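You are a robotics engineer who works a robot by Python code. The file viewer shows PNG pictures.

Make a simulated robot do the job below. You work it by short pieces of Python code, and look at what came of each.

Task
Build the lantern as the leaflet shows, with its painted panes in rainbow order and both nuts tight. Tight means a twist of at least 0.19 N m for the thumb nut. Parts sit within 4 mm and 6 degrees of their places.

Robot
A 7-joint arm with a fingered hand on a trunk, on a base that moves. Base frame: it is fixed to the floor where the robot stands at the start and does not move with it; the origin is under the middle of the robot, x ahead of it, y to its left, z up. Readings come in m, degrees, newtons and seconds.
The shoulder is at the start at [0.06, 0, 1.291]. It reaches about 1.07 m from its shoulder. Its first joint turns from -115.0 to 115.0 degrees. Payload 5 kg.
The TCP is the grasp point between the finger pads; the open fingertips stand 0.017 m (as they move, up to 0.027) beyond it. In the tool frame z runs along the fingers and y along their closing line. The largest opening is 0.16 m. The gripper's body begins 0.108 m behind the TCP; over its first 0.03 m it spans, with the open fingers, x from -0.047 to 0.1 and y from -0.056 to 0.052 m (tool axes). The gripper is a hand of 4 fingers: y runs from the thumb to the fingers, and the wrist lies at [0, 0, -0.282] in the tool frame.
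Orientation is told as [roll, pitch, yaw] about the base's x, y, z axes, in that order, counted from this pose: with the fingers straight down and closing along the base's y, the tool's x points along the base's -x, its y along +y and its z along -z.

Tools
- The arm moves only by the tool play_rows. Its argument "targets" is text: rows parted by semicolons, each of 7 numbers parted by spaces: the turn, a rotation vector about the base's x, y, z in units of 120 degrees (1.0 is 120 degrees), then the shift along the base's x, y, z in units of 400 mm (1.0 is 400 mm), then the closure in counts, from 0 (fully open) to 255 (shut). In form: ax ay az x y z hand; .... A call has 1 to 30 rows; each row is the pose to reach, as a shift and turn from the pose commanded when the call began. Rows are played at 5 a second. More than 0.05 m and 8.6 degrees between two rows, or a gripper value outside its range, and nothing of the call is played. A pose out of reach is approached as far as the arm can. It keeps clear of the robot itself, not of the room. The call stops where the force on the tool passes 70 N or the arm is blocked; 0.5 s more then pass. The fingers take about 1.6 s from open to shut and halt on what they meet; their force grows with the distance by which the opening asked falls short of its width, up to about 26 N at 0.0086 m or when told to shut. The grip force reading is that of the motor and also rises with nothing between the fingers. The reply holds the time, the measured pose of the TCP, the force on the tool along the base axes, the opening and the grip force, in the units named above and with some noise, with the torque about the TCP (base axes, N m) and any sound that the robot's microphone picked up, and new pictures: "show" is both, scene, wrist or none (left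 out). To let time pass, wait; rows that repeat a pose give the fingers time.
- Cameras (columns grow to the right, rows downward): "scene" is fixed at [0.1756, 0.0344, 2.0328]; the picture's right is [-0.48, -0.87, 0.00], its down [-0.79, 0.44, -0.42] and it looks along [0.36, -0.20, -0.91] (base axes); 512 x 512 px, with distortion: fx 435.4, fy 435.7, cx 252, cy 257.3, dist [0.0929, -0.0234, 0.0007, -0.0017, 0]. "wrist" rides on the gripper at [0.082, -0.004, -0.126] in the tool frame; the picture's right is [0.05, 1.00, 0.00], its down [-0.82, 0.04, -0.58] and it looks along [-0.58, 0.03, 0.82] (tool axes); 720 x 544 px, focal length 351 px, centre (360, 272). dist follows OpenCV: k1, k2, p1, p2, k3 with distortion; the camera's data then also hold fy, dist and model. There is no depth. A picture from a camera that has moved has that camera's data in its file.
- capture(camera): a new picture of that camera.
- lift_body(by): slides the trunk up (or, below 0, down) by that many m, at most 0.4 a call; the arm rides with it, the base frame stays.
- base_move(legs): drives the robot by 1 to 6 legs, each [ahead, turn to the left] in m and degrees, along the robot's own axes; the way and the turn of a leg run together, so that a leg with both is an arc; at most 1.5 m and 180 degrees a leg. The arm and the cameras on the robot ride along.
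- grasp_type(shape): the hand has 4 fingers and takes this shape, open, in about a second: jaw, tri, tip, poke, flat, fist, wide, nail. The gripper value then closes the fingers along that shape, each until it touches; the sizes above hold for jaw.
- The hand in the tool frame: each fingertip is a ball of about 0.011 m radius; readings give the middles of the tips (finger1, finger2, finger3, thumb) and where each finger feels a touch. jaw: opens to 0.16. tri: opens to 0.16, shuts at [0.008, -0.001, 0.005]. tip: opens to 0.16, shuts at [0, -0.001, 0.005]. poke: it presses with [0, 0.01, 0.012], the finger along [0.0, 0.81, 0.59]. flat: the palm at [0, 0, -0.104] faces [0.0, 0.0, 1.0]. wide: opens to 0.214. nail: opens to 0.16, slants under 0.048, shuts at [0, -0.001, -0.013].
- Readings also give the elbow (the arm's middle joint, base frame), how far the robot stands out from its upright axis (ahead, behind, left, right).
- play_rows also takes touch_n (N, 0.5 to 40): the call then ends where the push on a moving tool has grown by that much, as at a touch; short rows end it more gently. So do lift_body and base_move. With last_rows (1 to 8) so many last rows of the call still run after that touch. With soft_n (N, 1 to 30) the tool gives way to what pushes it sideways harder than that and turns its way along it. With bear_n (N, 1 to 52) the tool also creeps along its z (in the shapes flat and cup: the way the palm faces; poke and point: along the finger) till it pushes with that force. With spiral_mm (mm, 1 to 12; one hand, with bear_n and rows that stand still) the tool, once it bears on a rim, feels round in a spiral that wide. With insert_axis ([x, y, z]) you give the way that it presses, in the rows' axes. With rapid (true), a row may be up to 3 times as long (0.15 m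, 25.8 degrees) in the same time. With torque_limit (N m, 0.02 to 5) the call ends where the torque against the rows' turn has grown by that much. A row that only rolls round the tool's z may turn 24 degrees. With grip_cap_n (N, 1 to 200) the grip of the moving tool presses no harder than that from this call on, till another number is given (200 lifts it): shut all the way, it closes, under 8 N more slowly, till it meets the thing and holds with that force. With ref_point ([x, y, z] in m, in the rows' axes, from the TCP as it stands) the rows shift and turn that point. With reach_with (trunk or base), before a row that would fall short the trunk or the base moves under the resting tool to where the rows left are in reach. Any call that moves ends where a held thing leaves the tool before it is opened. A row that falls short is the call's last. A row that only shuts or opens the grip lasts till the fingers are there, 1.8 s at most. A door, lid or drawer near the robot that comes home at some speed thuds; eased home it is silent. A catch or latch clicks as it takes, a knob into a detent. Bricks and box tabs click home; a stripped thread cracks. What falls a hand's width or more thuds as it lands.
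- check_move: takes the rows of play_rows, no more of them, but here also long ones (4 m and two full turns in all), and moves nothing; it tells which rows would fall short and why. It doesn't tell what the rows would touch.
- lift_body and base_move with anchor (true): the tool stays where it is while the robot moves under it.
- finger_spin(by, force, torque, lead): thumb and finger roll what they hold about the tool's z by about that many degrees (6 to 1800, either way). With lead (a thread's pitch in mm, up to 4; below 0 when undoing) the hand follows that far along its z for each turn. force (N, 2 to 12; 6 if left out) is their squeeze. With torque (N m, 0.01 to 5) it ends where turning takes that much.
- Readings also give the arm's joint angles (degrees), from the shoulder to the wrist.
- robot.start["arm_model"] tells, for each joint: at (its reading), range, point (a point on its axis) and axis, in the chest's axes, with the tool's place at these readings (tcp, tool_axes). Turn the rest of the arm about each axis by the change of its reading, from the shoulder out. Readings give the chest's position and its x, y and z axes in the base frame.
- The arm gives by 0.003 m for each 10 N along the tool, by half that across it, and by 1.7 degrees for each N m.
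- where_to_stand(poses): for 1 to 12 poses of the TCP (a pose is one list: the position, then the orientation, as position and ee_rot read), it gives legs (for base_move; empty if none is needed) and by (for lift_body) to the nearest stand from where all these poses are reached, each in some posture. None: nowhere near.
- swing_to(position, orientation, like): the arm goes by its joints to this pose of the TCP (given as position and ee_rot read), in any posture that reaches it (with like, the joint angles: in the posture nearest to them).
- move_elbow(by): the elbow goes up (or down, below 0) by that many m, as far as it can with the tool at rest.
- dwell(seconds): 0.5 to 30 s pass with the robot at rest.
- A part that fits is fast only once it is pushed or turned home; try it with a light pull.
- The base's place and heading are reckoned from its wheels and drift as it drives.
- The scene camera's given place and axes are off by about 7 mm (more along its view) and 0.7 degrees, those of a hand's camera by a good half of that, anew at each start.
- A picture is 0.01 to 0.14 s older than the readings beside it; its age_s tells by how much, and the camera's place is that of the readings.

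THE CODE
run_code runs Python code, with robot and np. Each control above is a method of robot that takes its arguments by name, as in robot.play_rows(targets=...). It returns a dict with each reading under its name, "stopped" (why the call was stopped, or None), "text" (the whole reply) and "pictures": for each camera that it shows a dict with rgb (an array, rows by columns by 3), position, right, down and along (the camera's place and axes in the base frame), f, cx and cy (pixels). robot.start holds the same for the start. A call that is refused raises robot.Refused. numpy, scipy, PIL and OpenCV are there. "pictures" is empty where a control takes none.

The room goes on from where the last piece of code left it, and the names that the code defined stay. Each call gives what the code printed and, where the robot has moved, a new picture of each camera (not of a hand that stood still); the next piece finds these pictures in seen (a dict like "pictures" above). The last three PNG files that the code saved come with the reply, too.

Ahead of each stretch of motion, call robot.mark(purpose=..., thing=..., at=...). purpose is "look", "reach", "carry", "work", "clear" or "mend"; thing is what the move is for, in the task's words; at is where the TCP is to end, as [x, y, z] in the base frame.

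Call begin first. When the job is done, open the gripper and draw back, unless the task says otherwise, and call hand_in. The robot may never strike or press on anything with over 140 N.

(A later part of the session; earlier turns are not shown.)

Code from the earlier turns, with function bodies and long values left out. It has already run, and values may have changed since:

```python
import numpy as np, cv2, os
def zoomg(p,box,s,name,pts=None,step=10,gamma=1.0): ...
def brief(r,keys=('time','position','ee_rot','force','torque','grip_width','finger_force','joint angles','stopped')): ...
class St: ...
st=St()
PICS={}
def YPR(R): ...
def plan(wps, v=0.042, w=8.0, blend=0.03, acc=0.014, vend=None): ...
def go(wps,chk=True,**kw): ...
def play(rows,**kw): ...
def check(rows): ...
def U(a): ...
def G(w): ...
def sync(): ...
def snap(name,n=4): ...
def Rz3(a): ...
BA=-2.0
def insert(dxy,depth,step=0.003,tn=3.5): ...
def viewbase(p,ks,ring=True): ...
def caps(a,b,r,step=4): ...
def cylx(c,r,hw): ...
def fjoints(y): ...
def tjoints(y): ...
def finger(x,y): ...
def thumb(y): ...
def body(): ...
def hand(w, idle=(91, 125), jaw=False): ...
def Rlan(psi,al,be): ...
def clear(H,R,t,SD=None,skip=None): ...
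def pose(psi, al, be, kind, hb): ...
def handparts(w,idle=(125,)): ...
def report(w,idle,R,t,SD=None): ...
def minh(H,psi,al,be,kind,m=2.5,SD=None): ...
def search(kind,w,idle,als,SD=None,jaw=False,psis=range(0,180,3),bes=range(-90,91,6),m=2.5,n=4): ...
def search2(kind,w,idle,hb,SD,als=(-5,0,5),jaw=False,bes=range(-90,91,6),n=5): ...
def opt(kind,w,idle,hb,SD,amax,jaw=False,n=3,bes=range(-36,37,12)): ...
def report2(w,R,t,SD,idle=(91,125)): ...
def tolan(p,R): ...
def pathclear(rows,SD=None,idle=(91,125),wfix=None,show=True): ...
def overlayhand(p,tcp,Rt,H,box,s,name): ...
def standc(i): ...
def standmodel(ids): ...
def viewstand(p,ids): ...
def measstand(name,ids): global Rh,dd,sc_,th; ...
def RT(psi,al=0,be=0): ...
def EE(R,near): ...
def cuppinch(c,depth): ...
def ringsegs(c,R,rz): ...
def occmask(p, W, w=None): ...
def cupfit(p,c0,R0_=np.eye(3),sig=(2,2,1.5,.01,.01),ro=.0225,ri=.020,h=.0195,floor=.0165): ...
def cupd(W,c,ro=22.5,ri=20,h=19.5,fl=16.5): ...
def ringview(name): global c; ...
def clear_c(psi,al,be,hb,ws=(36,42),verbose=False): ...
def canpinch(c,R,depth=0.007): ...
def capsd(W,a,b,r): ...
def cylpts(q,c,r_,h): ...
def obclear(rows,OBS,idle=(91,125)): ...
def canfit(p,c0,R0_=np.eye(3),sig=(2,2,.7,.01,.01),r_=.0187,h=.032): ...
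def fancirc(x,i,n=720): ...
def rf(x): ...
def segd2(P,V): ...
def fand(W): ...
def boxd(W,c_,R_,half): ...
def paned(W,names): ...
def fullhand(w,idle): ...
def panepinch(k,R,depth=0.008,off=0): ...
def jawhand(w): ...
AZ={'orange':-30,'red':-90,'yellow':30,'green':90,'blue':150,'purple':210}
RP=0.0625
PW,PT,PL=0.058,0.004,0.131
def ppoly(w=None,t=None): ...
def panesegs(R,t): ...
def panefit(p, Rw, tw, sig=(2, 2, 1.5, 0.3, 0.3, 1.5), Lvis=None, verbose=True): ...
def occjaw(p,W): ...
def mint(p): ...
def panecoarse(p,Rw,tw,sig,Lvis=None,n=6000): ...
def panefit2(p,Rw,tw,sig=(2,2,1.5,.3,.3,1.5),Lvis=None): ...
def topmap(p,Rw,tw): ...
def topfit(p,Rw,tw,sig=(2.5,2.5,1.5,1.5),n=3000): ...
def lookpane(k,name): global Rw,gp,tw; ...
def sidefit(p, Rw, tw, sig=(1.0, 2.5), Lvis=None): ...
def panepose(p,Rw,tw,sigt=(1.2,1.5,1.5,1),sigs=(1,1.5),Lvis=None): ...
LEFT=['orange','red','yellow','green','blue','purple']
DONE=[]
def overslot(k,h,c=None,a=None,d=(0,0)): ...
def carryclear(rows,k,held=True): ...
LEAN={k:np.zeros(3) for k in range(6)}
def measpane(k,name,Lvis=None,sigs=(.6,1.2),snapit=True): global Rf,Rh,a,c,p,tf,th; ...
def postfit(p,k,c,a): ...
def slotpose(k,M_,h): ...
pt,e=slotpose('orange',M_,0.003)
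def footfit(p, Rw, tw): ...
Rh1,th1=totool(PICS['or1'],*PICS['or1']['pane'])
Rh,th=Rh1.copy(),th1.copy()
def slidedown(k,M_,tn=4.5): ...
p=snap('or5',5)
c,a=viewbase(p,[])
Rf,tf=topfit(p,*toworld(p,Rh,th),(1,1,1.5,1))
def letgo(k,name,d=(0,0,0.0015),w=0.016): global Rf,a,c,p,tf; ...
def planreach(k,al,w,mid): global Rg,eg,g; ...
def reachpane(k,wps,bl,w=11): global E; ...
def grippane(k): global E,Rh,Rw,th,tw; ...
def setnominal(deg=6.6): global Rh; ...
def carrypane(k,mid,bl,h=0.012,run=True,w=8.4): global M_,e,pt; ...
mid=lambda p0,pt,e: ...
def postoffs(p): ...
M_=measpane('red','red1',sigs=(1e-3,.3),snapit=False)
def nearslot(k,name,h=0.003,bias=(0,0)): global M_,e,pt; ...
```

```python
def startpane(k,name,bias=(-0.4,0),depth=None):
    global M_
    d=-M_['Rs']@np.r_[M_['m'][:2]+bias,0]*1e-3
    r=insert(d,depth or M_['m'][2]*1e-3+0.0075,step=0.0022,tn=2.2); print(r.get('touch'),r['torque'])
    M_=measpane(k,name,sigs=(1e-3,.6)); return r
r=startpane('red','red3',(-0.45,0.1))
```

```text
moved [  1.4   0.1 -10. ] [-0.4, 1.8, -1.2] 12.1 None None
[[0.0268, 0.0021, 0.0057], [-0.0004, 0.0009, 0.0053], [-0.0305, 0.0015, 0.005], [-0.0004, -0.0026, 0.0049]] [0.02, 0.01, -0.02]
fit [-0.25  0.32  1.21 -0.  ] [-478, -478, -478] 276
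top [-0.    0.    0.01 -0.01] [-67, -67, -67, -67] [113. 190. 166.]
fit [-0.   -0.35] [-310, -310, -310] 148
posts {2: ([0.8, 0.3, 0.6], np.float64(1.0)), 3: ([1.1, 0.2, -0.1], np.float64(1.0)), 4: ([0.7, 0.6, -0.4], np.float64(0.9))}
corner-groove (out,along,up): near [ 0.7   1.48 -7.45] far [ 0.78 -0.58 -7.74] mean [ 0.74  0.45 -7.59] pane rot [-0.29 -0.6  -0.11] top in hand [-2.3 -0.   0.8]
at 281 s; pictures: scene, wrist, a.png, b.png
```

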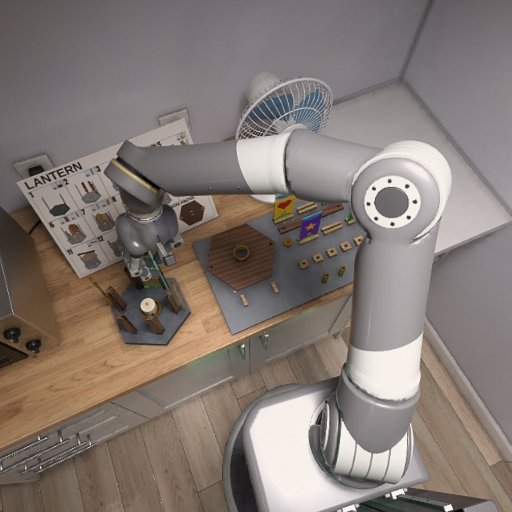

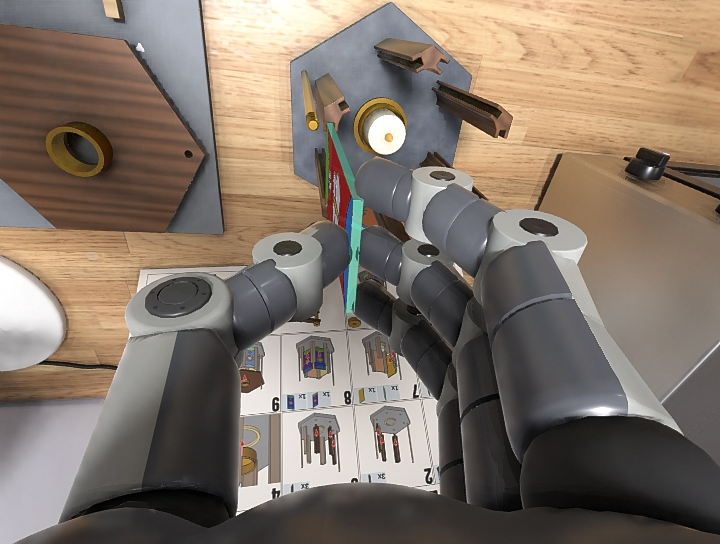

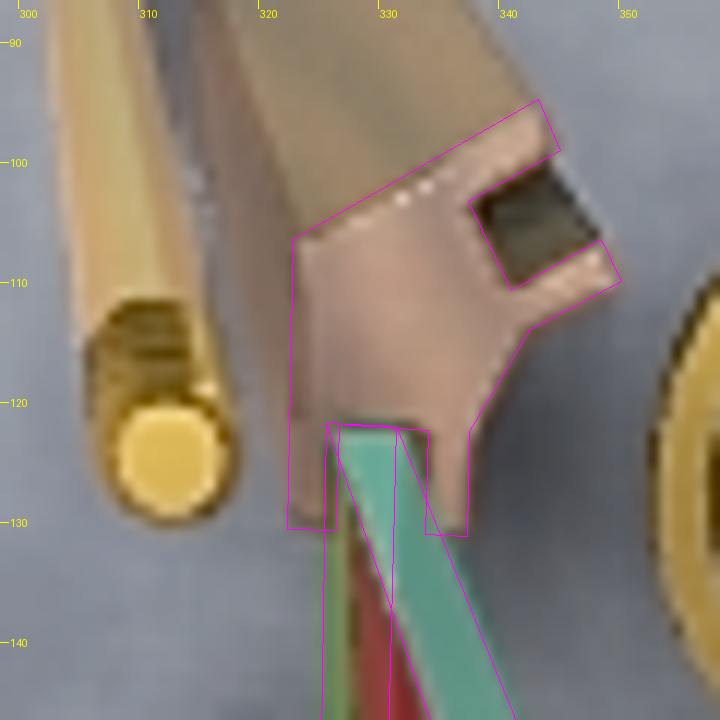

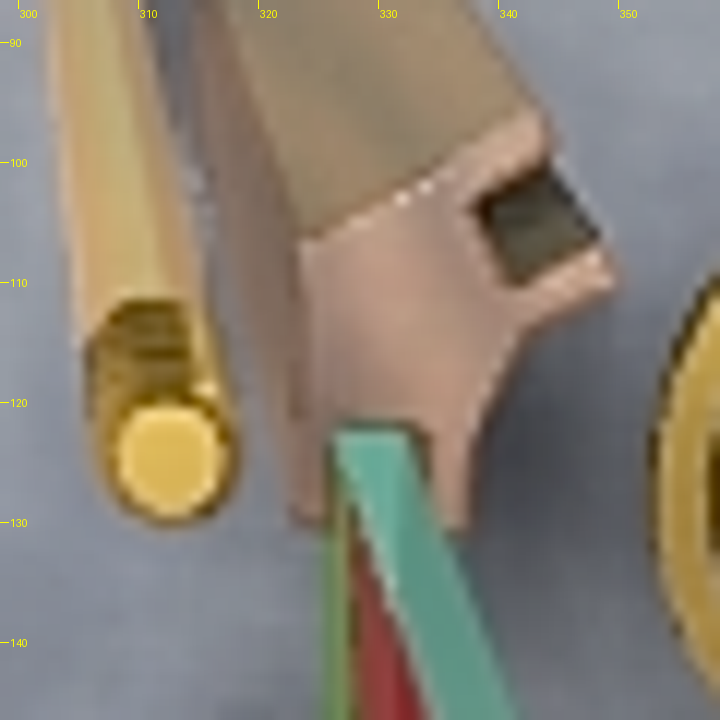

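```python
def slidedown(k,M_,tn=4.5):
    top=tf-(M_['gf']+M_['gn'])/2; depth=top[2]-(0.0215-th[2])
    tg=st.p-np.r_[top[:2]*0.7,depth]; print('down',depth,top[:2]*1e3)
    r=go([(tg,EE(st.R,st.yaw),255)],acc=0.006,v=0.02,touch_n=tn,chk=False); sync(); brief(r); print(r.get('touch'),(st.p-tg)*1e3); return (st.p-tg)[2]<0.005
def letgo(k,name,d=(0,0,0.0015),w=0.016):
    global c,a,Rf,tf,p
    tg=st.p+Rz3(BA+AZ[k])@np.array(d); robot.mark(purpose='clear',thing=k+' pane',at=list(tg))
    r=play([(tg,st.R,G(w))]*2); sync(); print(r['time'],r['grip_width'],r['force'],r.get('touch'),r.get('sound'))
    p=snap(name,5); c,a=viewbase(p,[]); Rs=Rz3(a+AZ[k]); Rf,tf=topfit(p,Rs,c+RP*U(a+AZ[k])+[0,0,PL],(1,1,2,1)); print('top (out,along,up)',(Rs.T@(tf-c)*1e3).round(1))
    zoomg(p,(290,110,410,320),4.5,'a.png',gamma=.7); postoffs(p)
if slidedown('red',M_): letgo('red','red4')
```

```text
down 0.10267127595059708 [1.1281 0.6   ]
{'time': 285.4, 'position': [0.6238, 0.0262, 1.0818], 'ee_rot': [8.3, 0.4, -0.8], 'force': [0.4, 1.7, -0.2], 'torque': [0.0, 0.01, 0.01], 'grip_width': 0.0, 'finger_force': 11.9, 'joint angles': [19.7, 44.8, 61.8, 109.9, -57.0, 58.6, -57.3], 'stopped': None}
[[0.0274, 0.0023, 0.0044], [0.0001, 0.0005, 0.0056], [-0.0303, -0.0005, 0.0052], [0.0001, -0.0026, 0.0052]] [-0.2113 -1.4011  0.783 ]
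286.2 0.0064 [-0.5, 0.0, -0.5] None None
fit [1.62 0.   1.07 0.04] [-365, -365, -365] 276
top [-0.98  2.52 -8.16 -0.41] [-57, -57, -57, -57] [103. 180. 157.]
top (out,along,up) [ 61.5   2.5 122.8]
fit [1.62 0.   1.07 0.04] [-365, -365, -365] 276
{2: ([0.2, 0.4, 0.6], 1.0), 3: ([0.1, 0.0, 0.9], 1.0), 4: ([0.0, -0.2, -2.2], 1.0), 5: ([0.5, -0.7, 1.0], 0.7)}
at 286 s; pictures: scene, wrist, a.png
```

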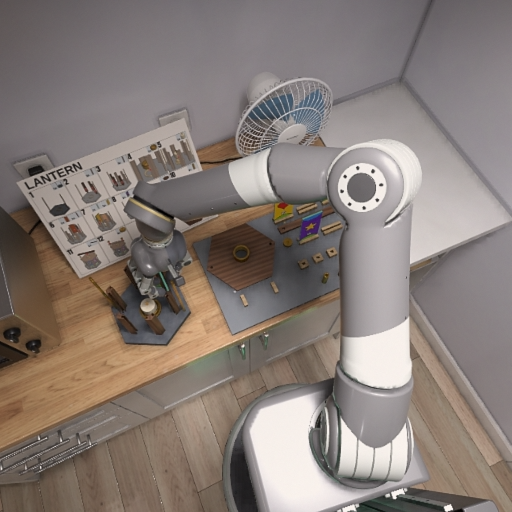

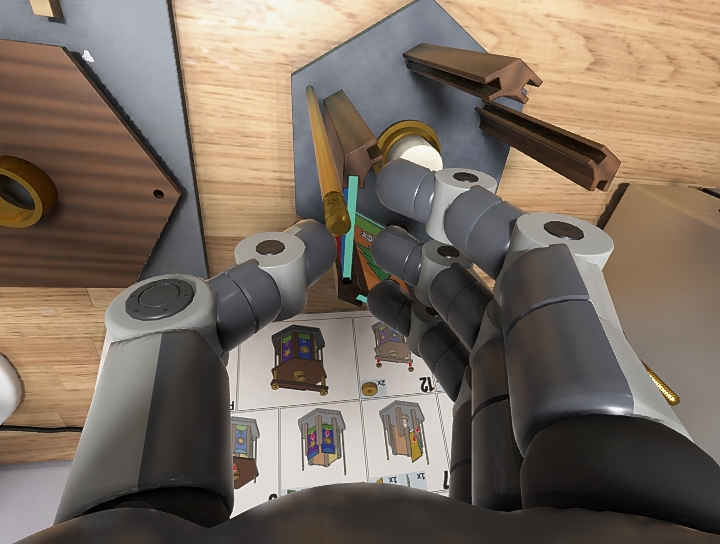

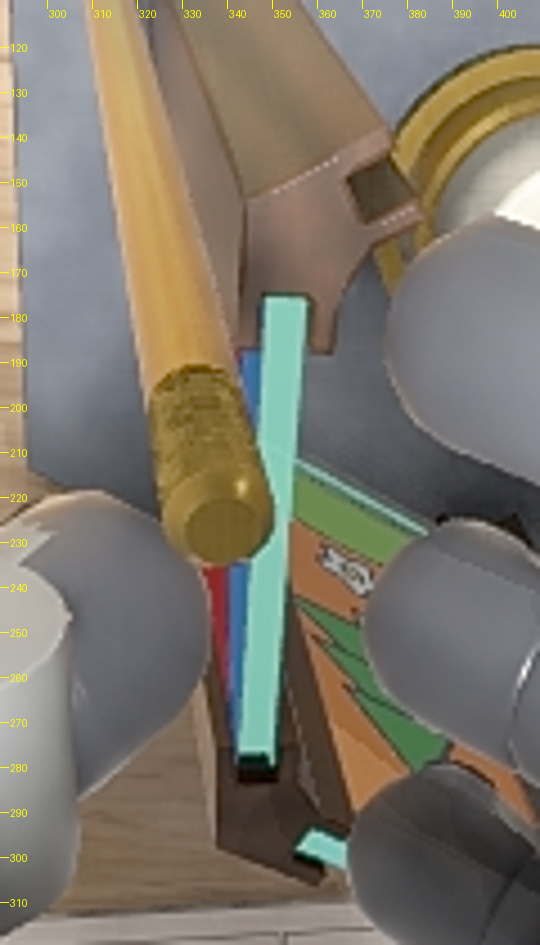

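```python
LEFT.remove('red'); DONE.append('red')
wps=planreach('yellow',-7.5,0.016,lambda g,e:[(st.p+[0.006,0,.04],None,G(.016)),([0.655,-0.08,1.15],(330,0,8),G(.016)),([0.655,-0.24,1.15],(275,0,7.5),G(.016))])
reachpane('yellow',wps,[.015,.05,.04,.03,.012])
```

```text
fan    [99, 99, 99, 99, 99, 99, 99, 99, 99, 79, 60, 50, 34, 21, 12, 9]
panes  [99, 99, 99, 99, 99, 99, 99, 99, 99, 99, 89, 75, 52, 30, 19, 12]
posts  [16, 26, 43, 59, 77, 97, 99, 99, 99, 99, 99, 99, 99, 99, 99, 99]
rods   [21, 22, 18, 18, 36, 65, 95, 99, 99, 99, 99, 99, 99, 99, 99, 99]
{'time': 290.1, 'position': [0.7011, -0.3551, 1.07], 'ee_rot': [7.3, -0.1, -95.1], 'force': [0.3, -0.1, -0.1], 'torque': [0.01, 0.0, -0.04], 'grip_width': 0.0146, 'finger_force': 0.0, 'joint angles': [37.0, 42.4, 39.3, 96.7, -47.7, 53.2, -6.4], 'stopped': None}
None
top [1.15 0.88 0.78 0.14] [-76, -76, -76, -76] [ 99. 174. 153.]
top [ 0.6999 -0.3588  1.0493] hand-target tool [  3.4   3.  -21.9] yaw 264.9 pane 175.0
at 290 s; pictures: scene, wrist, a.png
```

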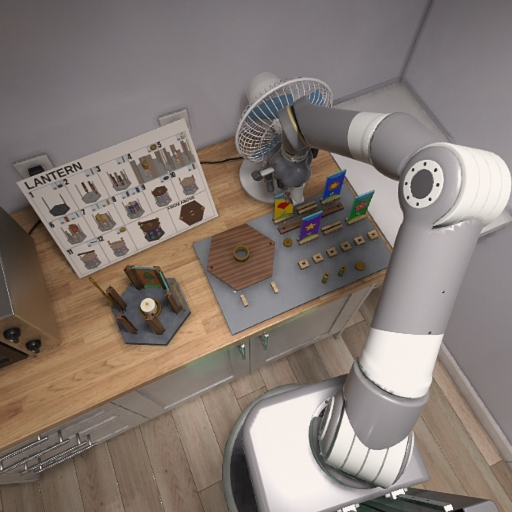

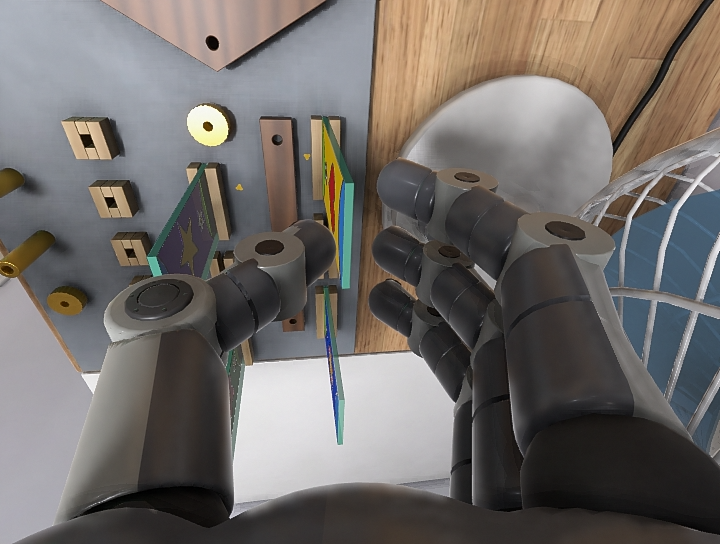

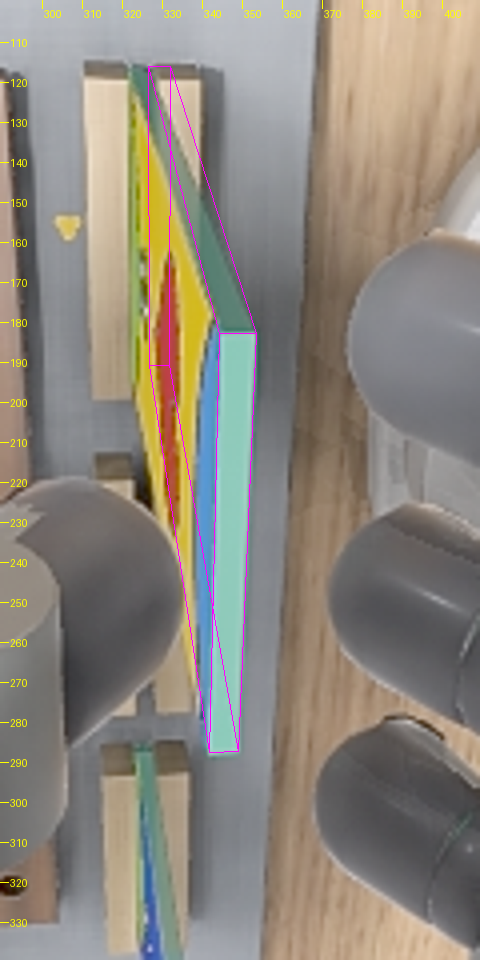

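```python
ok=grippane('yellow'); print(ok); setnominal(8.0); th[1]=-0.0003
mid=lambda p0,pt,e:[(p0+[-0.002,0,.03],None,255),(p0+[-0.035,0.01,.10],(265,0,8),255),([0.655,-0.24,1.20],(240,0,8),255),([0.675,-0.02,1.235],(150,0,8),255),(pt+[0.003,-0.02,.025],e,255)]
carrypane('yellow',mid,[.012,.03,.05,.05,.02],run=False)
```

```text
{'time': 292.5, 'position': [0.701, -0.3574, 1.0496], 'ee_rot': [7.5, -0.2, -95.0], 'force': [-0.5, -0.8, 0.2], 'torque': [0.01, 0.01, -0.03], 'grip_width': 0.0001, 'finger_force': 12.3, 'joint angles': [36.3, 44.1, 37.9, 96.8, -48.3, 50.8, -5.0], 'stopped': None}
[[0.0278, 0.0009, 0.0047], [-0.0008, 0.0012, 0.005], [-0.0299, 0.0007, 0.0048], [0.0008, -0.0026, 0.0058]]
top [-1.4   0.95 -1.16 -0.19] [-64, -64, -64, -64] [ 97. 170. 150.]
top in hand [-1.6  0.2  1.3]
True
fan    [11, 11, 14, 24, 40, 56, 71, 87, 99, 99, 99, 99, 99, 99, 99, 99, 99, 99, 99, 99, 99, 99, 99, 99, 99]
panes  [38, 46, 59, 64, 47, 45, 56, 82, 99, 99, 99, 99, 99, 99, 99, 99, 99, 99, 99, 99, 99, 99, 99, 99, 99]
posts  [99, 99, 99, 99, 99, 99, 99, 99, 99, 99, 99, 99, 99, 99, 99, 93, 72, 53, 42, 41, 41, 37, 28, 16, 11]
rods   [99, 99, 99, 99, 99, 99, 99, 99, 99, 99, 99, 99, 99, 99, 99, 96, 80, 69, 67, 70, 82, 54, 32, 21, 17]
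25 every row is in reach
fingertips at the last pose, as now bent (base frame): [[0.685, 0.086, 1.198],
at 293 s; pictures: scene, wrist, a.png
```

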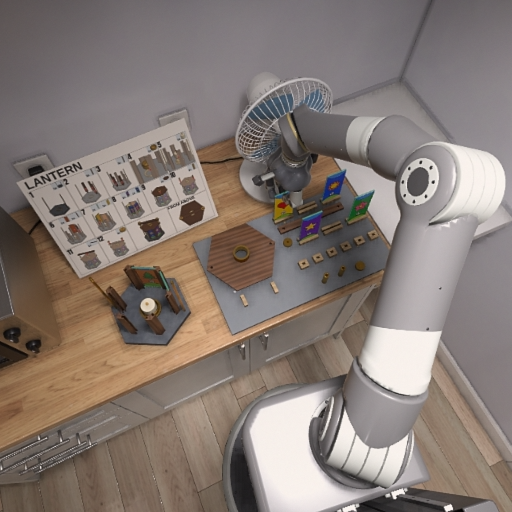

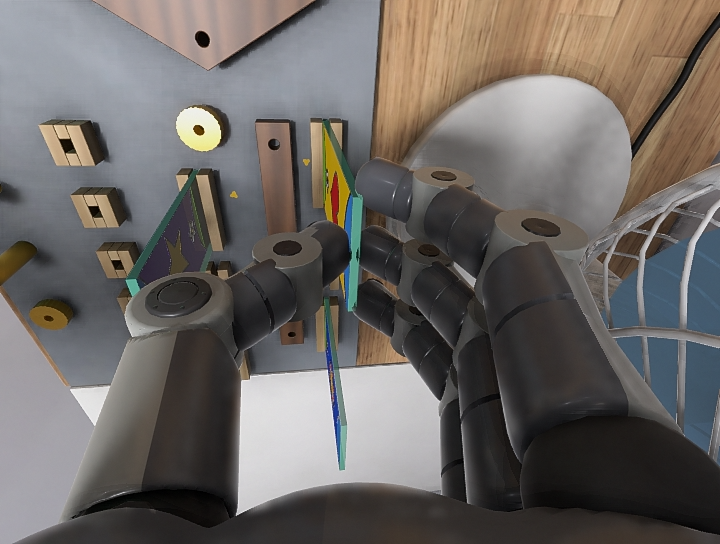

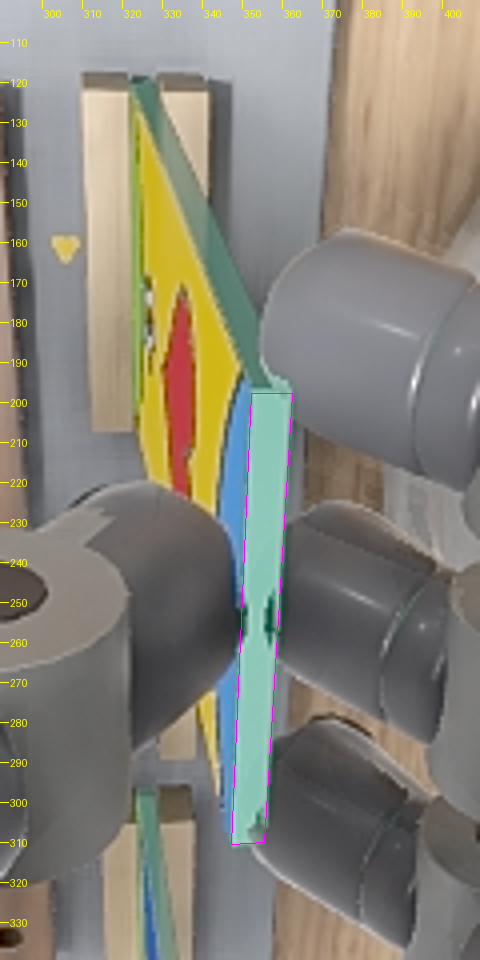

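```python
LEAN[0]=np.array([0.0003,0.0002,0]); LEAN[1]=np.array([-0.0003,0.0,0])
carrypane('yellow',mid,[.012,.03,.05,.05,.02])
```

```text
fan    [11, 11, 14, 24, 40, 56, 71, 87, 99, 99, 99, 99, 99, 99, 99, 99, 99, 99, 99, 99, 99, 99, 99, 99, 99]
panes  [38, 46, 59, 64, 47, 45, 56, 82, 99, 99, 99, 99, 99, 99, 99, 99, 99, 99, 99, 99, 99, 99, 99, 99, 99]
posts  [99, 99, 99, 99, 99, 99, 99, 99, 99, 99, 99, 99, 99, 99, 99, 93, 72, 53, 42, 41, 41, 37, 28, 16, 11]
rods   [99, 99, 99, 99, 99, 99, 99, 99, 99, 99, 99, 99, 99, 99, 99, 96, 80, 69, 67, 70, 82, 54, 32, 21, 17]
25 every row is in reach
fingertips at the last pose, as now bent (base frame): [[0.685, 0.086, 1.198],
{'time': 298.0, 'position': [0.6803, 0.1169, 1.2026], 'ee_rot': [8.0, 0.1, 118.9], 'force': [1.3, 0.8, -0.8], 'torque': [0.02, -0.02, -0.03], 'grip_width': 0.0, 'finger_force': 11.5, 'joint angles': [-21.2, 39.3, 28.1, 73.9, -45.9, 94.8, 158.7], 'stopped': None}
[[0.0278, 0.0008, 0.0045], [0.0, 0.001, 0.0046], [-0.03, 0.0009, 0.0058], [-0.0005, -0.0035, 0.0056]] [-3.5602 -0.8716  0.4533]
fit [-2.86 -0.09  0.61  0.  ] [-553, -553, -553] 276
top [-0.17 -0.55  0.6   0.61] [-54, -54, -54, -54] [136. 187. 163.]
fit [-0.09 -0.68] [-279, -279, -279] 148
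posts {0: ([-0.3, 0.6, 0.5], np.float64(0.9)), 4: ([-0.1, -0.6, -0.9], np.float64(1.0)), 5: ([0.7, -0.4, 1.3], np.float64(1.0))}
corner-groove (out,along,up): near [ 0.56 -1.18 12.52] far [ 0.25 -2.73 12.39] mean [ 0.4  -1.96 12.45] pane rot [-0.13 -0.56  0.87] top in hand [-1.1 -0.   0.8]
at 298 s; pictures: scene, wrist, a.png, b.png
```

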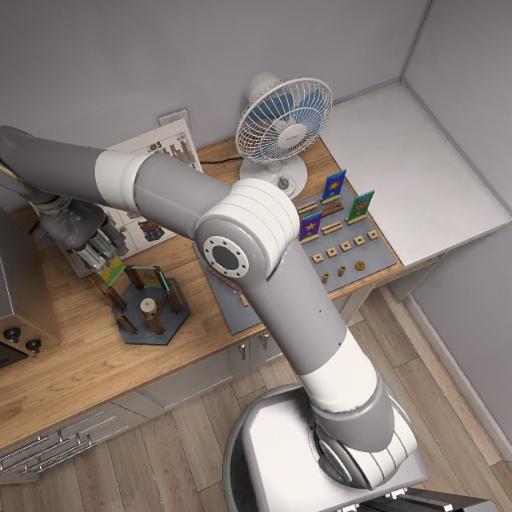

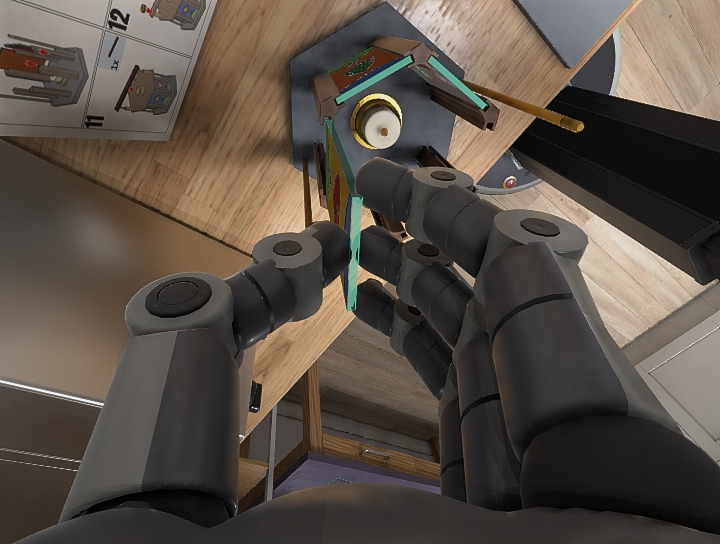

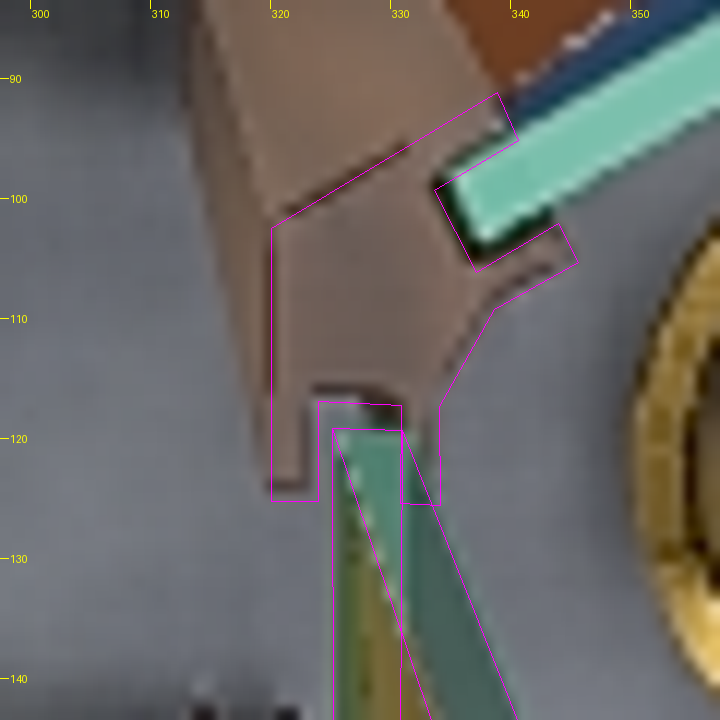

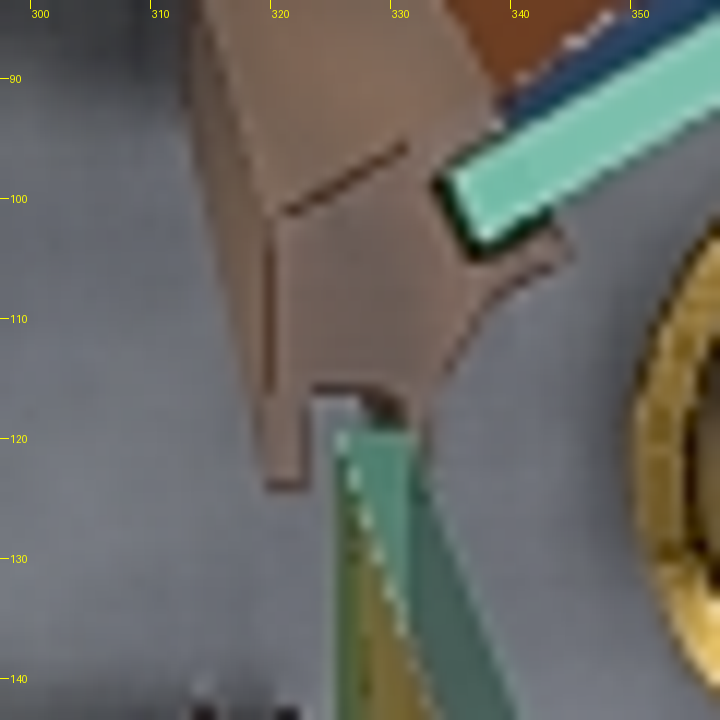

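```python
nearslot('yellow','yellow2',bias=(0.5,-0.2))
```

```text
[ 0.5213  1.9447 -9.4496] [118.6227  -0.0861   8.6817]
[ 2.0914  0.1596 -1.0206] [118.367   -0.1013   8.6769] [0.0, 0.3, -1.9]
fit [-1.45 -0.1   0.35 -0.04] [-536, -536, -536] 276
top [-0.01 -0.21  0.27 -0.09] [-55, -55, -55, -55] [131. 181. 156.]
fit [-0.   -0.25] [-276, -276, -276] 149
posts {0: ([-0.1, 0.8, 1.8], np.float64(0.9)), 4: ([0.2, -0.6, -1.1], np.float64(1.0)), 5: ([0.8, -0.3, 1.5], np.float64(1.0))}
corner-groove (out,along,up): near [1.5  0.21 2.51] far [ 1.7  -1.32  2.52] mean [ 1.6  -0.56  2.51] pane rot [ 0.02 -0.26  0.23] top in hand [-0.9  0.   0.5]
at 299 s; pictures: scene, wrist, a.png, b.png
```

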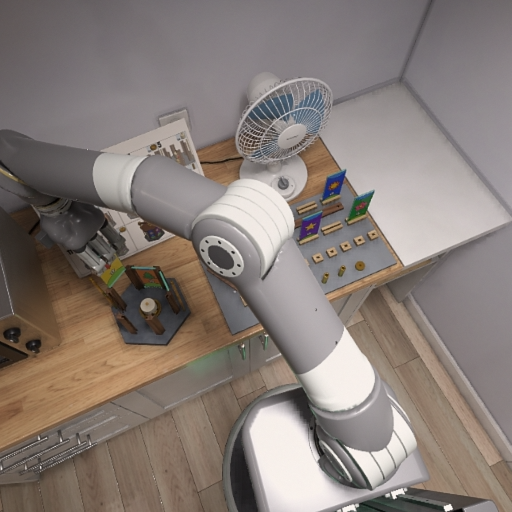

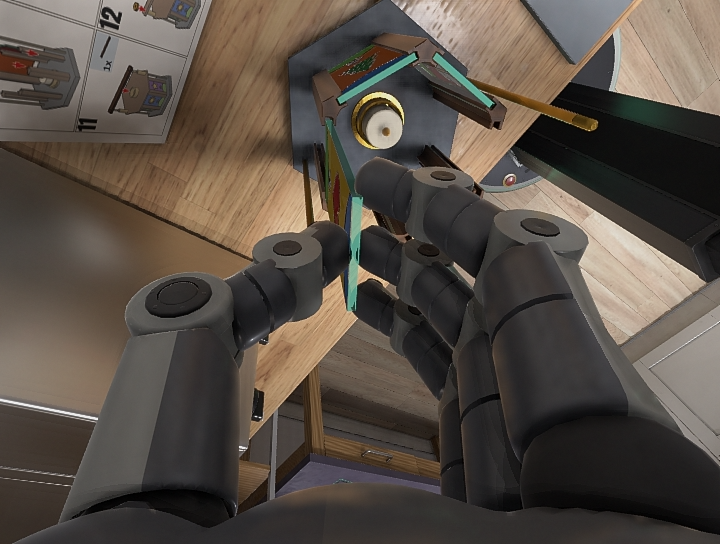

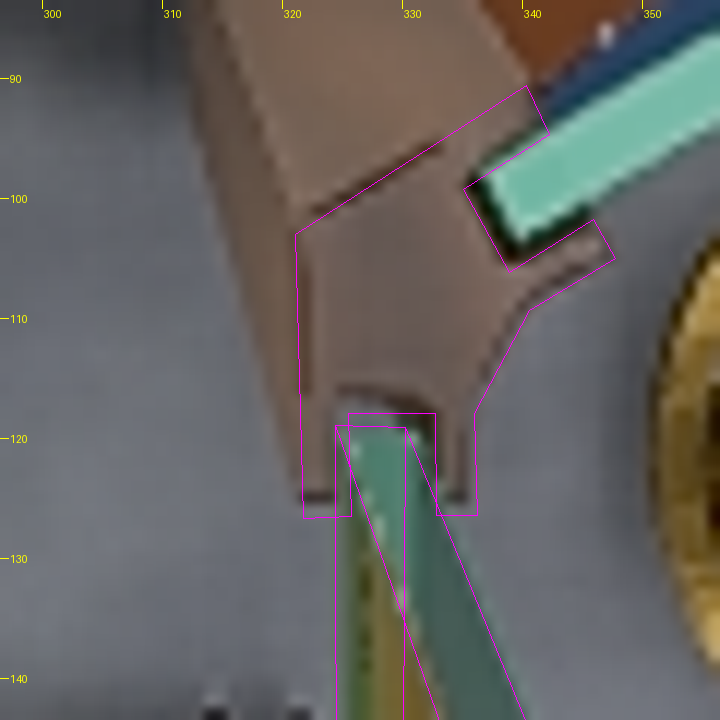

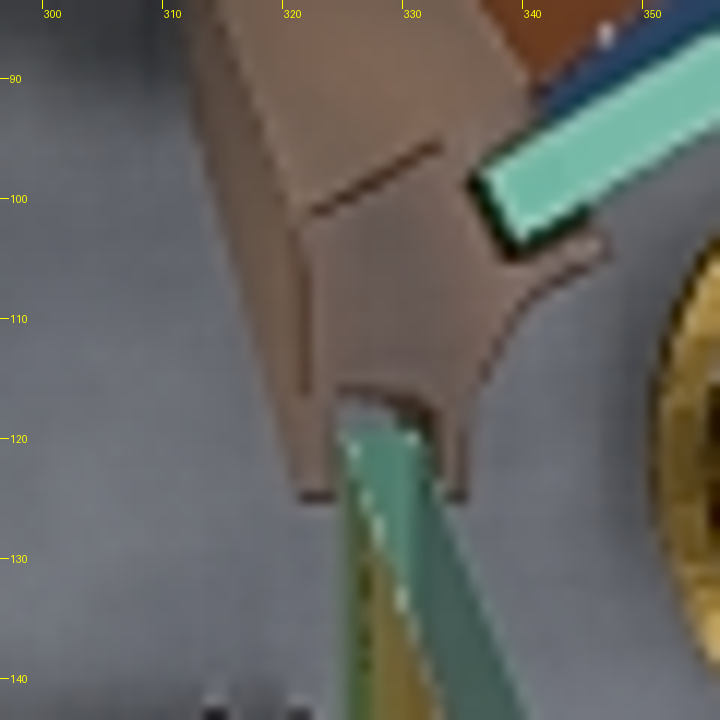

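```python
r=startpane('yellow','yellow3',(-1.1,0.8))
```

```text
moved [ -1.5   0.8 -10. ] [0.4, 0.5, -1.1] 12.1 None None
[[0.0281, 0.0009, 0.0045], [0.0, 0.001, 0.0053], [-0.0292, 0.0016, 0.0051], [-0.0005, -0.0031, 0.0047]] [0.02, 0.02, -0.04]
fit [-1.6   1.05  0.01 -0.05] [-541, -541, -541] 276
top [-0.01 -0.04  0.11 -0.02] [-53, -53, -53, -53] [139. 190. 163.]
fit [ 0.   -0.08] [-273, -273, -273] 149
posts {0: ([-0.6, 0.6, 2.4], np.float64(0.9)), 4: ([0.0, -0.8, -1.9], np.float64(1.0)), 5: ([0.9, -0.4, 1.9], np.float64(1.0))}
corner-groove (out,along,up): near [ 1.    0.5  -7.05] far [ 1.1  -1.03 -7.01] mean [ 1.05 -0.27 -7.03] pane rot [ 0.03 -0.37  0.27] top in hand [-0.9  0.   0.4]
at 300 s; pictures: scene, wrist, a.png, b.png
```

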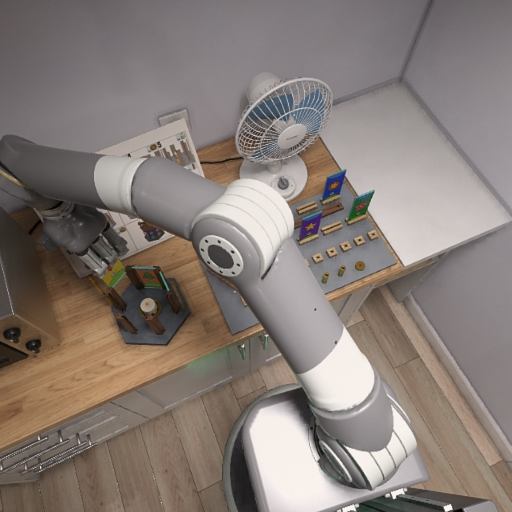

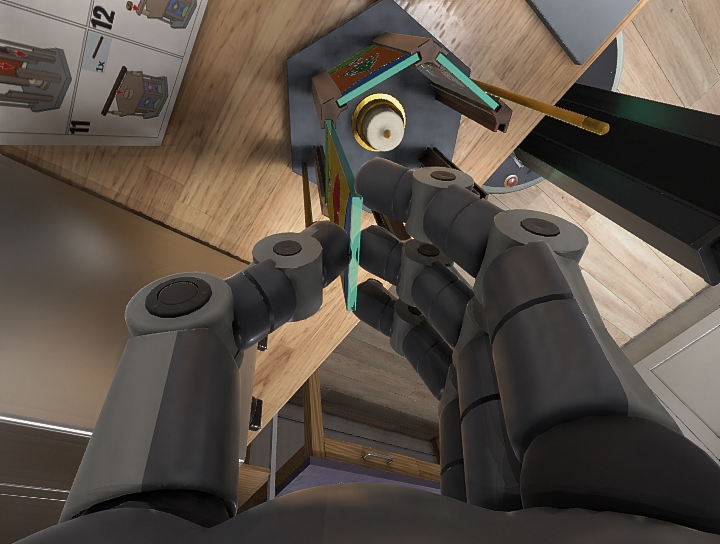

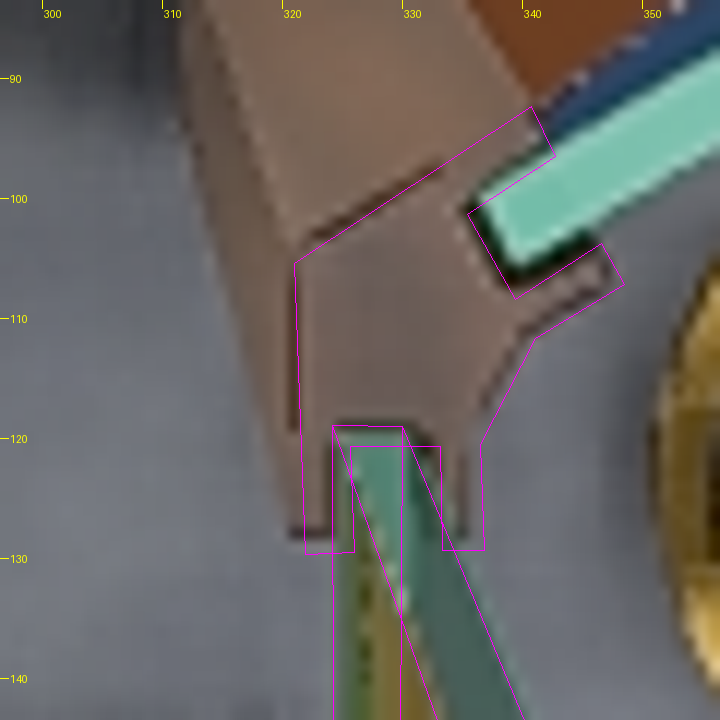

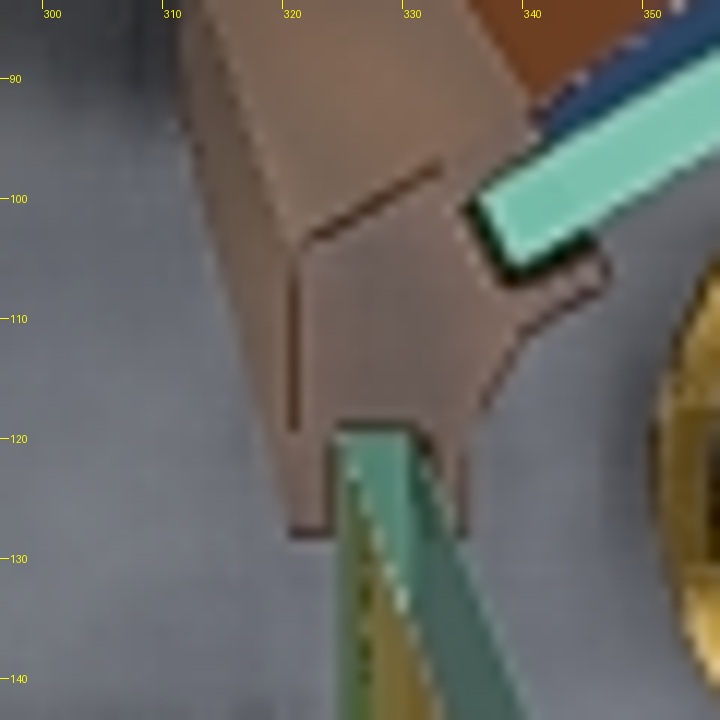

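```python
if slidedown('yellow',M_): letgo('yellow','yellow4')
```

```text
down 0.1028479586180842 [ 0.3397 -0.2103]
{'time': 305.0, 'position': [0.6808, 0.1184, 1.0793], 'ee_rot': [8.6, 0.0, 118.4], 'force': [0.1, 0.8, -0.5], 'torque': [-0.04, 0.0, 0.01], 'grip_width': 0.0005, 'finger_force': 12.3, 'joint angles': [-21.6, 47.4, 26.8, 79.2, -43.6, 79.4, 167.6], 'stopped': None}
[[0.0276, 0.0018, 0.0041], [-0.0003, 0.0014, 0.0049], [-0.0305, -0.0002, 0.0054], [-0.0005, -0.0035, 0.0049]] [ 0.6259 -1.6435  0.1089]
305.8 0.0075 [0.6, 0.7, 0.1] None None
fit [-1.83  1.61  1.14 -0.08] [-386, -386, -386] 276
top [-0.22  1.89 -6.43 -1.25] [-70, -70, -70, -70] [100. 175. 153.]
top (out,along,up) [ 62.3   1.9 124.6]
fit [-1.83  1.61  1.14 -0.08] [-386, -386, -386] 276
{0: ([1.1, -0.3, -0.0], 1.0), 1: ([0.2, -1.1, 0.9], 0.8), 4: ([-0.2, -0.4, -1.4], 1.0), 5: ([0.7, -0.9, 2.0], 1.0)}
at 306 s; pictures: scene, wrist, a.png
```

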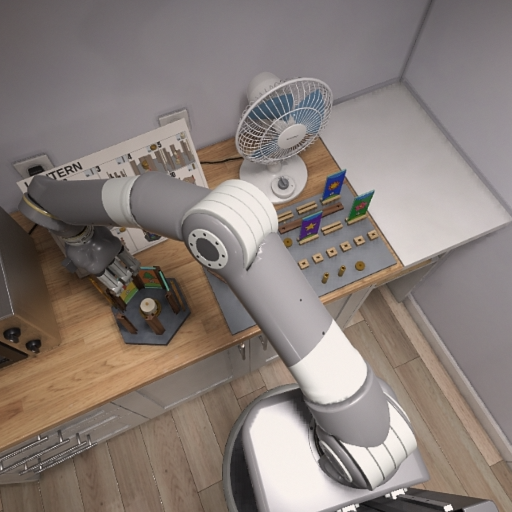

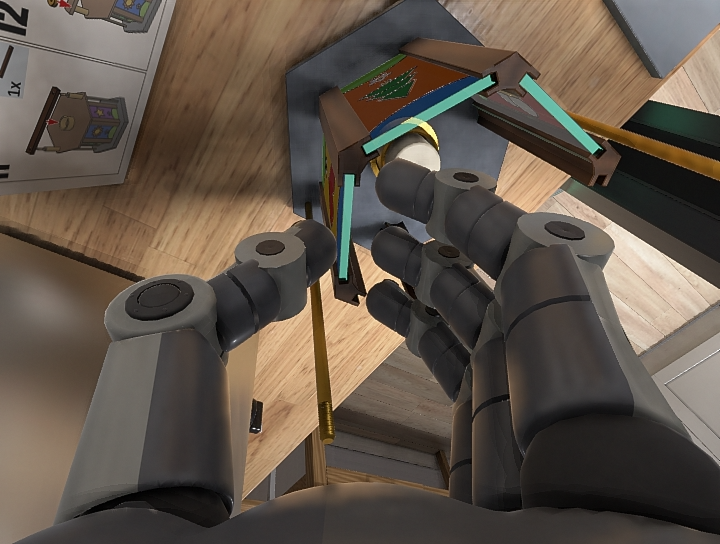

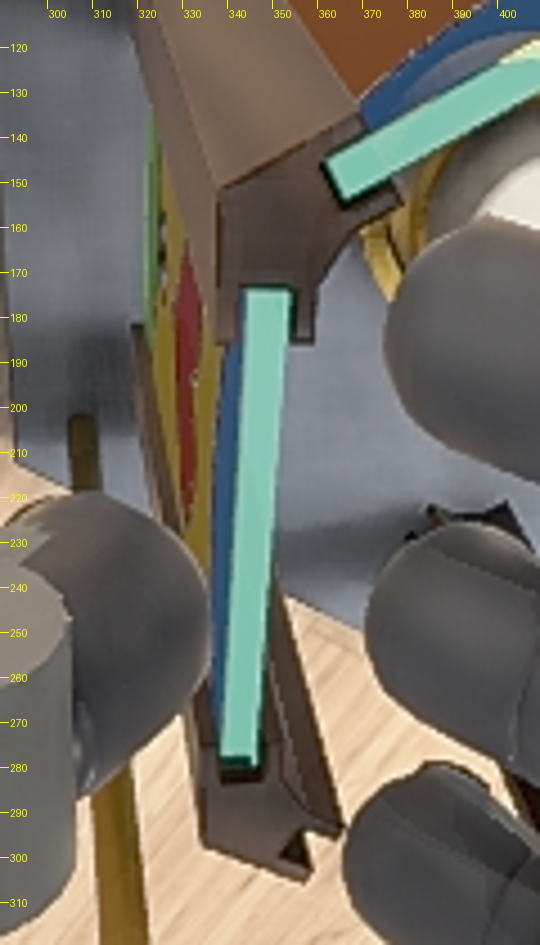

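```python
LEFT.remove('yellow'); DONE.append('yellow')
wps=planreach('green',-6,0.018,lambda g,e:[(st.p+[0.002,-0.004,.04],None,G(.016)),([0.675,0.02,1.165],(150,0,8),G(.018)),([0.625,-0.30,1.16],(250,0,6.5),G(.018))])
reachpane('green',wps,[.015,.04,.06,.04,.012])
```

```text
fan    [99, 99, 99, 99, 99, 99, 99, 99, 99, 99, 99, 99, 99, 92, 89, 88, 91, 93, 98, 99, 99, 99, 99]
panes  [99, 99, 99, 99, 99, 99, 99, 99, 99, 99, 99, 99, 99, 99, 95, 86, 81, 79, 74, 55, 33, 19, 13]
posts  [15, 26, 42, 56, 69, 83, 88, 95, 99, 99, 99, 99, 99, 99, 99, 99, 99, 99, 99, 99, 99, 99, 99]
rods   [24, 25, 31, 47, 47, 46, 54, 77, 85, 91, 99, 99, 99, 99, 99, 99, 99, 99, 99, 99, 99, 99, 99]
{'time': 311.1, 'position': [0.5921, -0.5407, 1.0695], 'ee_rot': [6.0, 0.1, -95.3], 'force': [-0.1, 0.1, 0.1], 'torque': [0.0, 0.01, 0.02], 'grip_width': 0.0172, 'finger_force': 0.0, 'joint angles': [60.3, 45.7, 43.8, 93.6, -50.5, 58.5, -28.7], 'stopped': None}
None
top [-1.3   1.41  0.09  0.41] [-74, -74, -74, -74] [106. 176. 155.]
top [ 0.5944 -0.5419  1.0486] hand-target tool [ -0.9   0.6 -22.4] yaw 264.9 pane 175.3
at 311 s; pictures: scene, wrist, a.png
```

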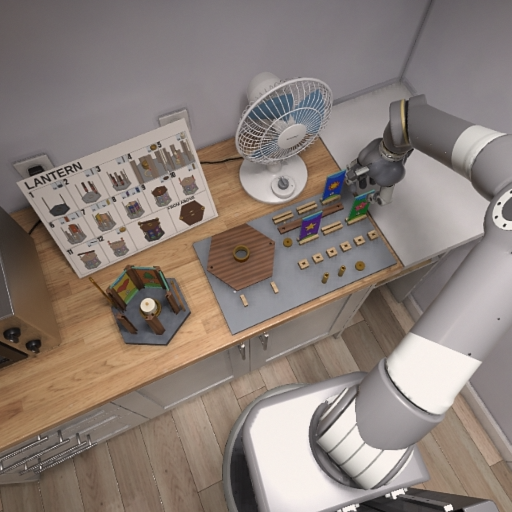

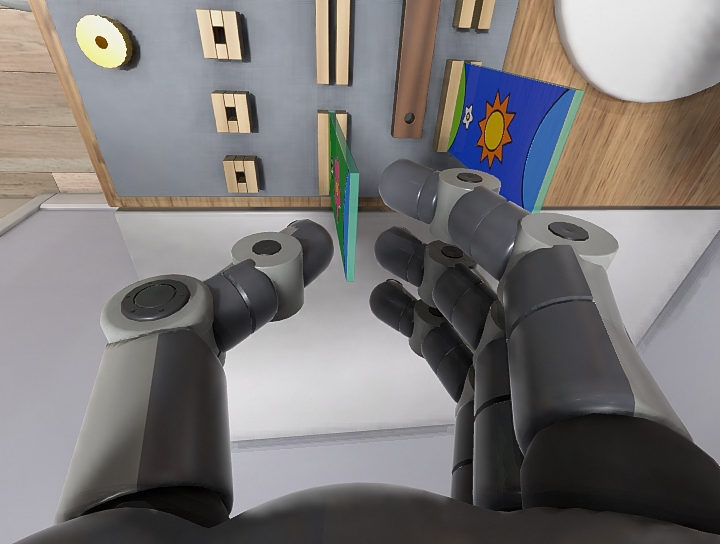

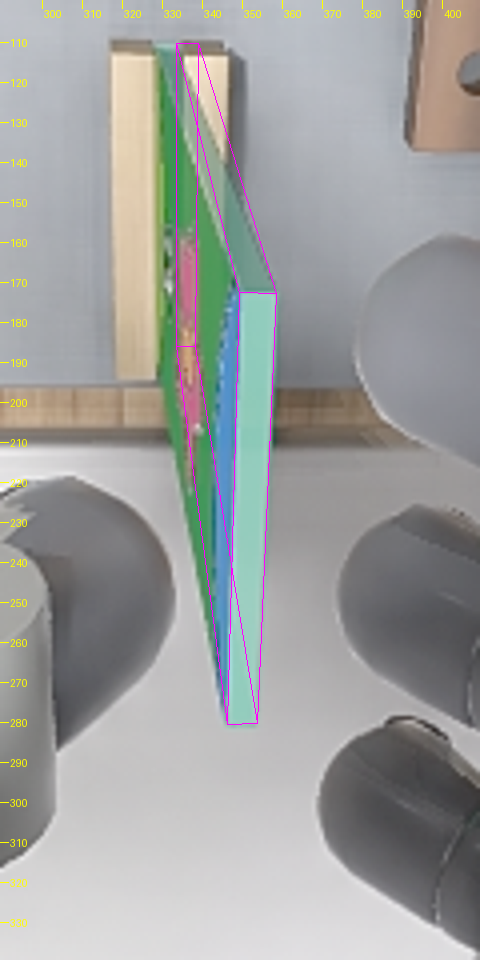

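```python
ok=grippane('green'); print(ok); setnominal(7.0); th[1]=-0.0005
mid=lambda p0,pt,e:[(p0+[0.002,0.002,.10],None,255),(p0+[0.02,0.07,.185],(260,0,7),255),([0.645,-0.02,1.23],(185,0,7),255),(pt+[-0.003,-0.025,.025],e,255)]
LEAN[1]=np.array([-0.0002,-0.0005,0]); LEAN[2]=np.array([-0.0003,0.0002,0])
if ok: carrypane('green',mid,[.04,.05,.05,.02])
```

```text
{'time': 313.4, 'position': [0.5949, -0.5381, 1.0489], 'ee_rot': [6.0, 0.1, -95.3], 'force': [-0.4, 0.6, -0.8], 'torque': [-0.01, 0.01, -0.02], 'grip_width': 0.0014, 'finger_force': 12.1, 'joint angles': [59.1, 47.3, 42.5, 93.7, -51.0, 56.3, -27.1], 'stopped': None}
[[0.0286, 0.0011, 0.0057], [-0.0002, 0.0006, 0.0046], [-0.0302, 0.0003, 0.0051], [0.0003, -0.0029, 0.0047]]
top [-0.92 -0.24  0.05 -0.56] [-63, -63, -63, -63] [101. 168. 149.]
top in hand [-0.5 -0.1  0. ]
True
fan    [99, 99, 99, 99, 99, 95, 92, 89, 89, 90, 94, 99, 99, 99, 99, 99, 99, 99, 99, 99, 99, 99, 99, 99]
panes  [46, 50, 60, 80, 78, 58, 51, 52, 54, 53, 54, 74, 99, 99, 99, 99, 99, 99, 99, 99, 99, 99, 99, 99]
posts  [99, 99, 99, 99, 99, 99, 99, 99, 99, 99, 99, 99, 99, 99, 99, 99, 74, 46, 39, 40, 46, 29, 16, 11]
rods   [99, 99, 99, 99, 99, 99, 99, 99, 99, 99, 99, 99, 99, 99, 99, 99, 69, 35, 27, 41, 51, 31, 21, 17]
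24 every row is in reach
fingertips at the last pose, as now bent (base frame): [[0.659, 0.141, 1.195],
{'time': 318.7, 'position': [0.6283, 0.1529, 1.2001], 'ee_rot': [7.0, 0.1, 178.7], 'force': [0.1, -0.5, -0.2], 'torque': [0.0, -0.02, 0.03], 'grip_width': 0.0013, 'finger_force': 11.5, 'joint angles': [-16.9, 35.4, 42.8, 86.6, -55.0, 87.2, 117.9], 'stopped': None}
[[0.0293, 0.0016, 0.0052], [0.0005, 0.0015, 0.0048], [-0.0292, 0.0014, 0.0044], [0.0004, -0.0029, 0.0056]] [-0.6726 -0.1264 -1.5572]
fit [-0.12 -1.77  1.02 -0.01] [-544, -544, -544] 276
top [-0.53  0.23 -0.85  0.36] [-40, -40, -40, -40] [103. 177. 156.]
fit [ 0.15 -1.05] [-281, -281, -281] 152
posts {0: ([0.1, 0.3, -0.3], np.float64(1.0)), 1: ([0.4, 1.2, 1.3], np.float64(0.9)), 5: ([-0.3, 0.1, -0.0], np.float64(1.0))}
corner-groove (out,along,up): near [2.78 2.32 8.51] far [1.58 0.76 8.67] mean [2.18 1.54 8.59] pane rot [ 0.16 -1.14  0.36] top in hand [-0.7 -0.1  1. ]
at 319 s; pictures: scene, wrist, a.png, b.png
```

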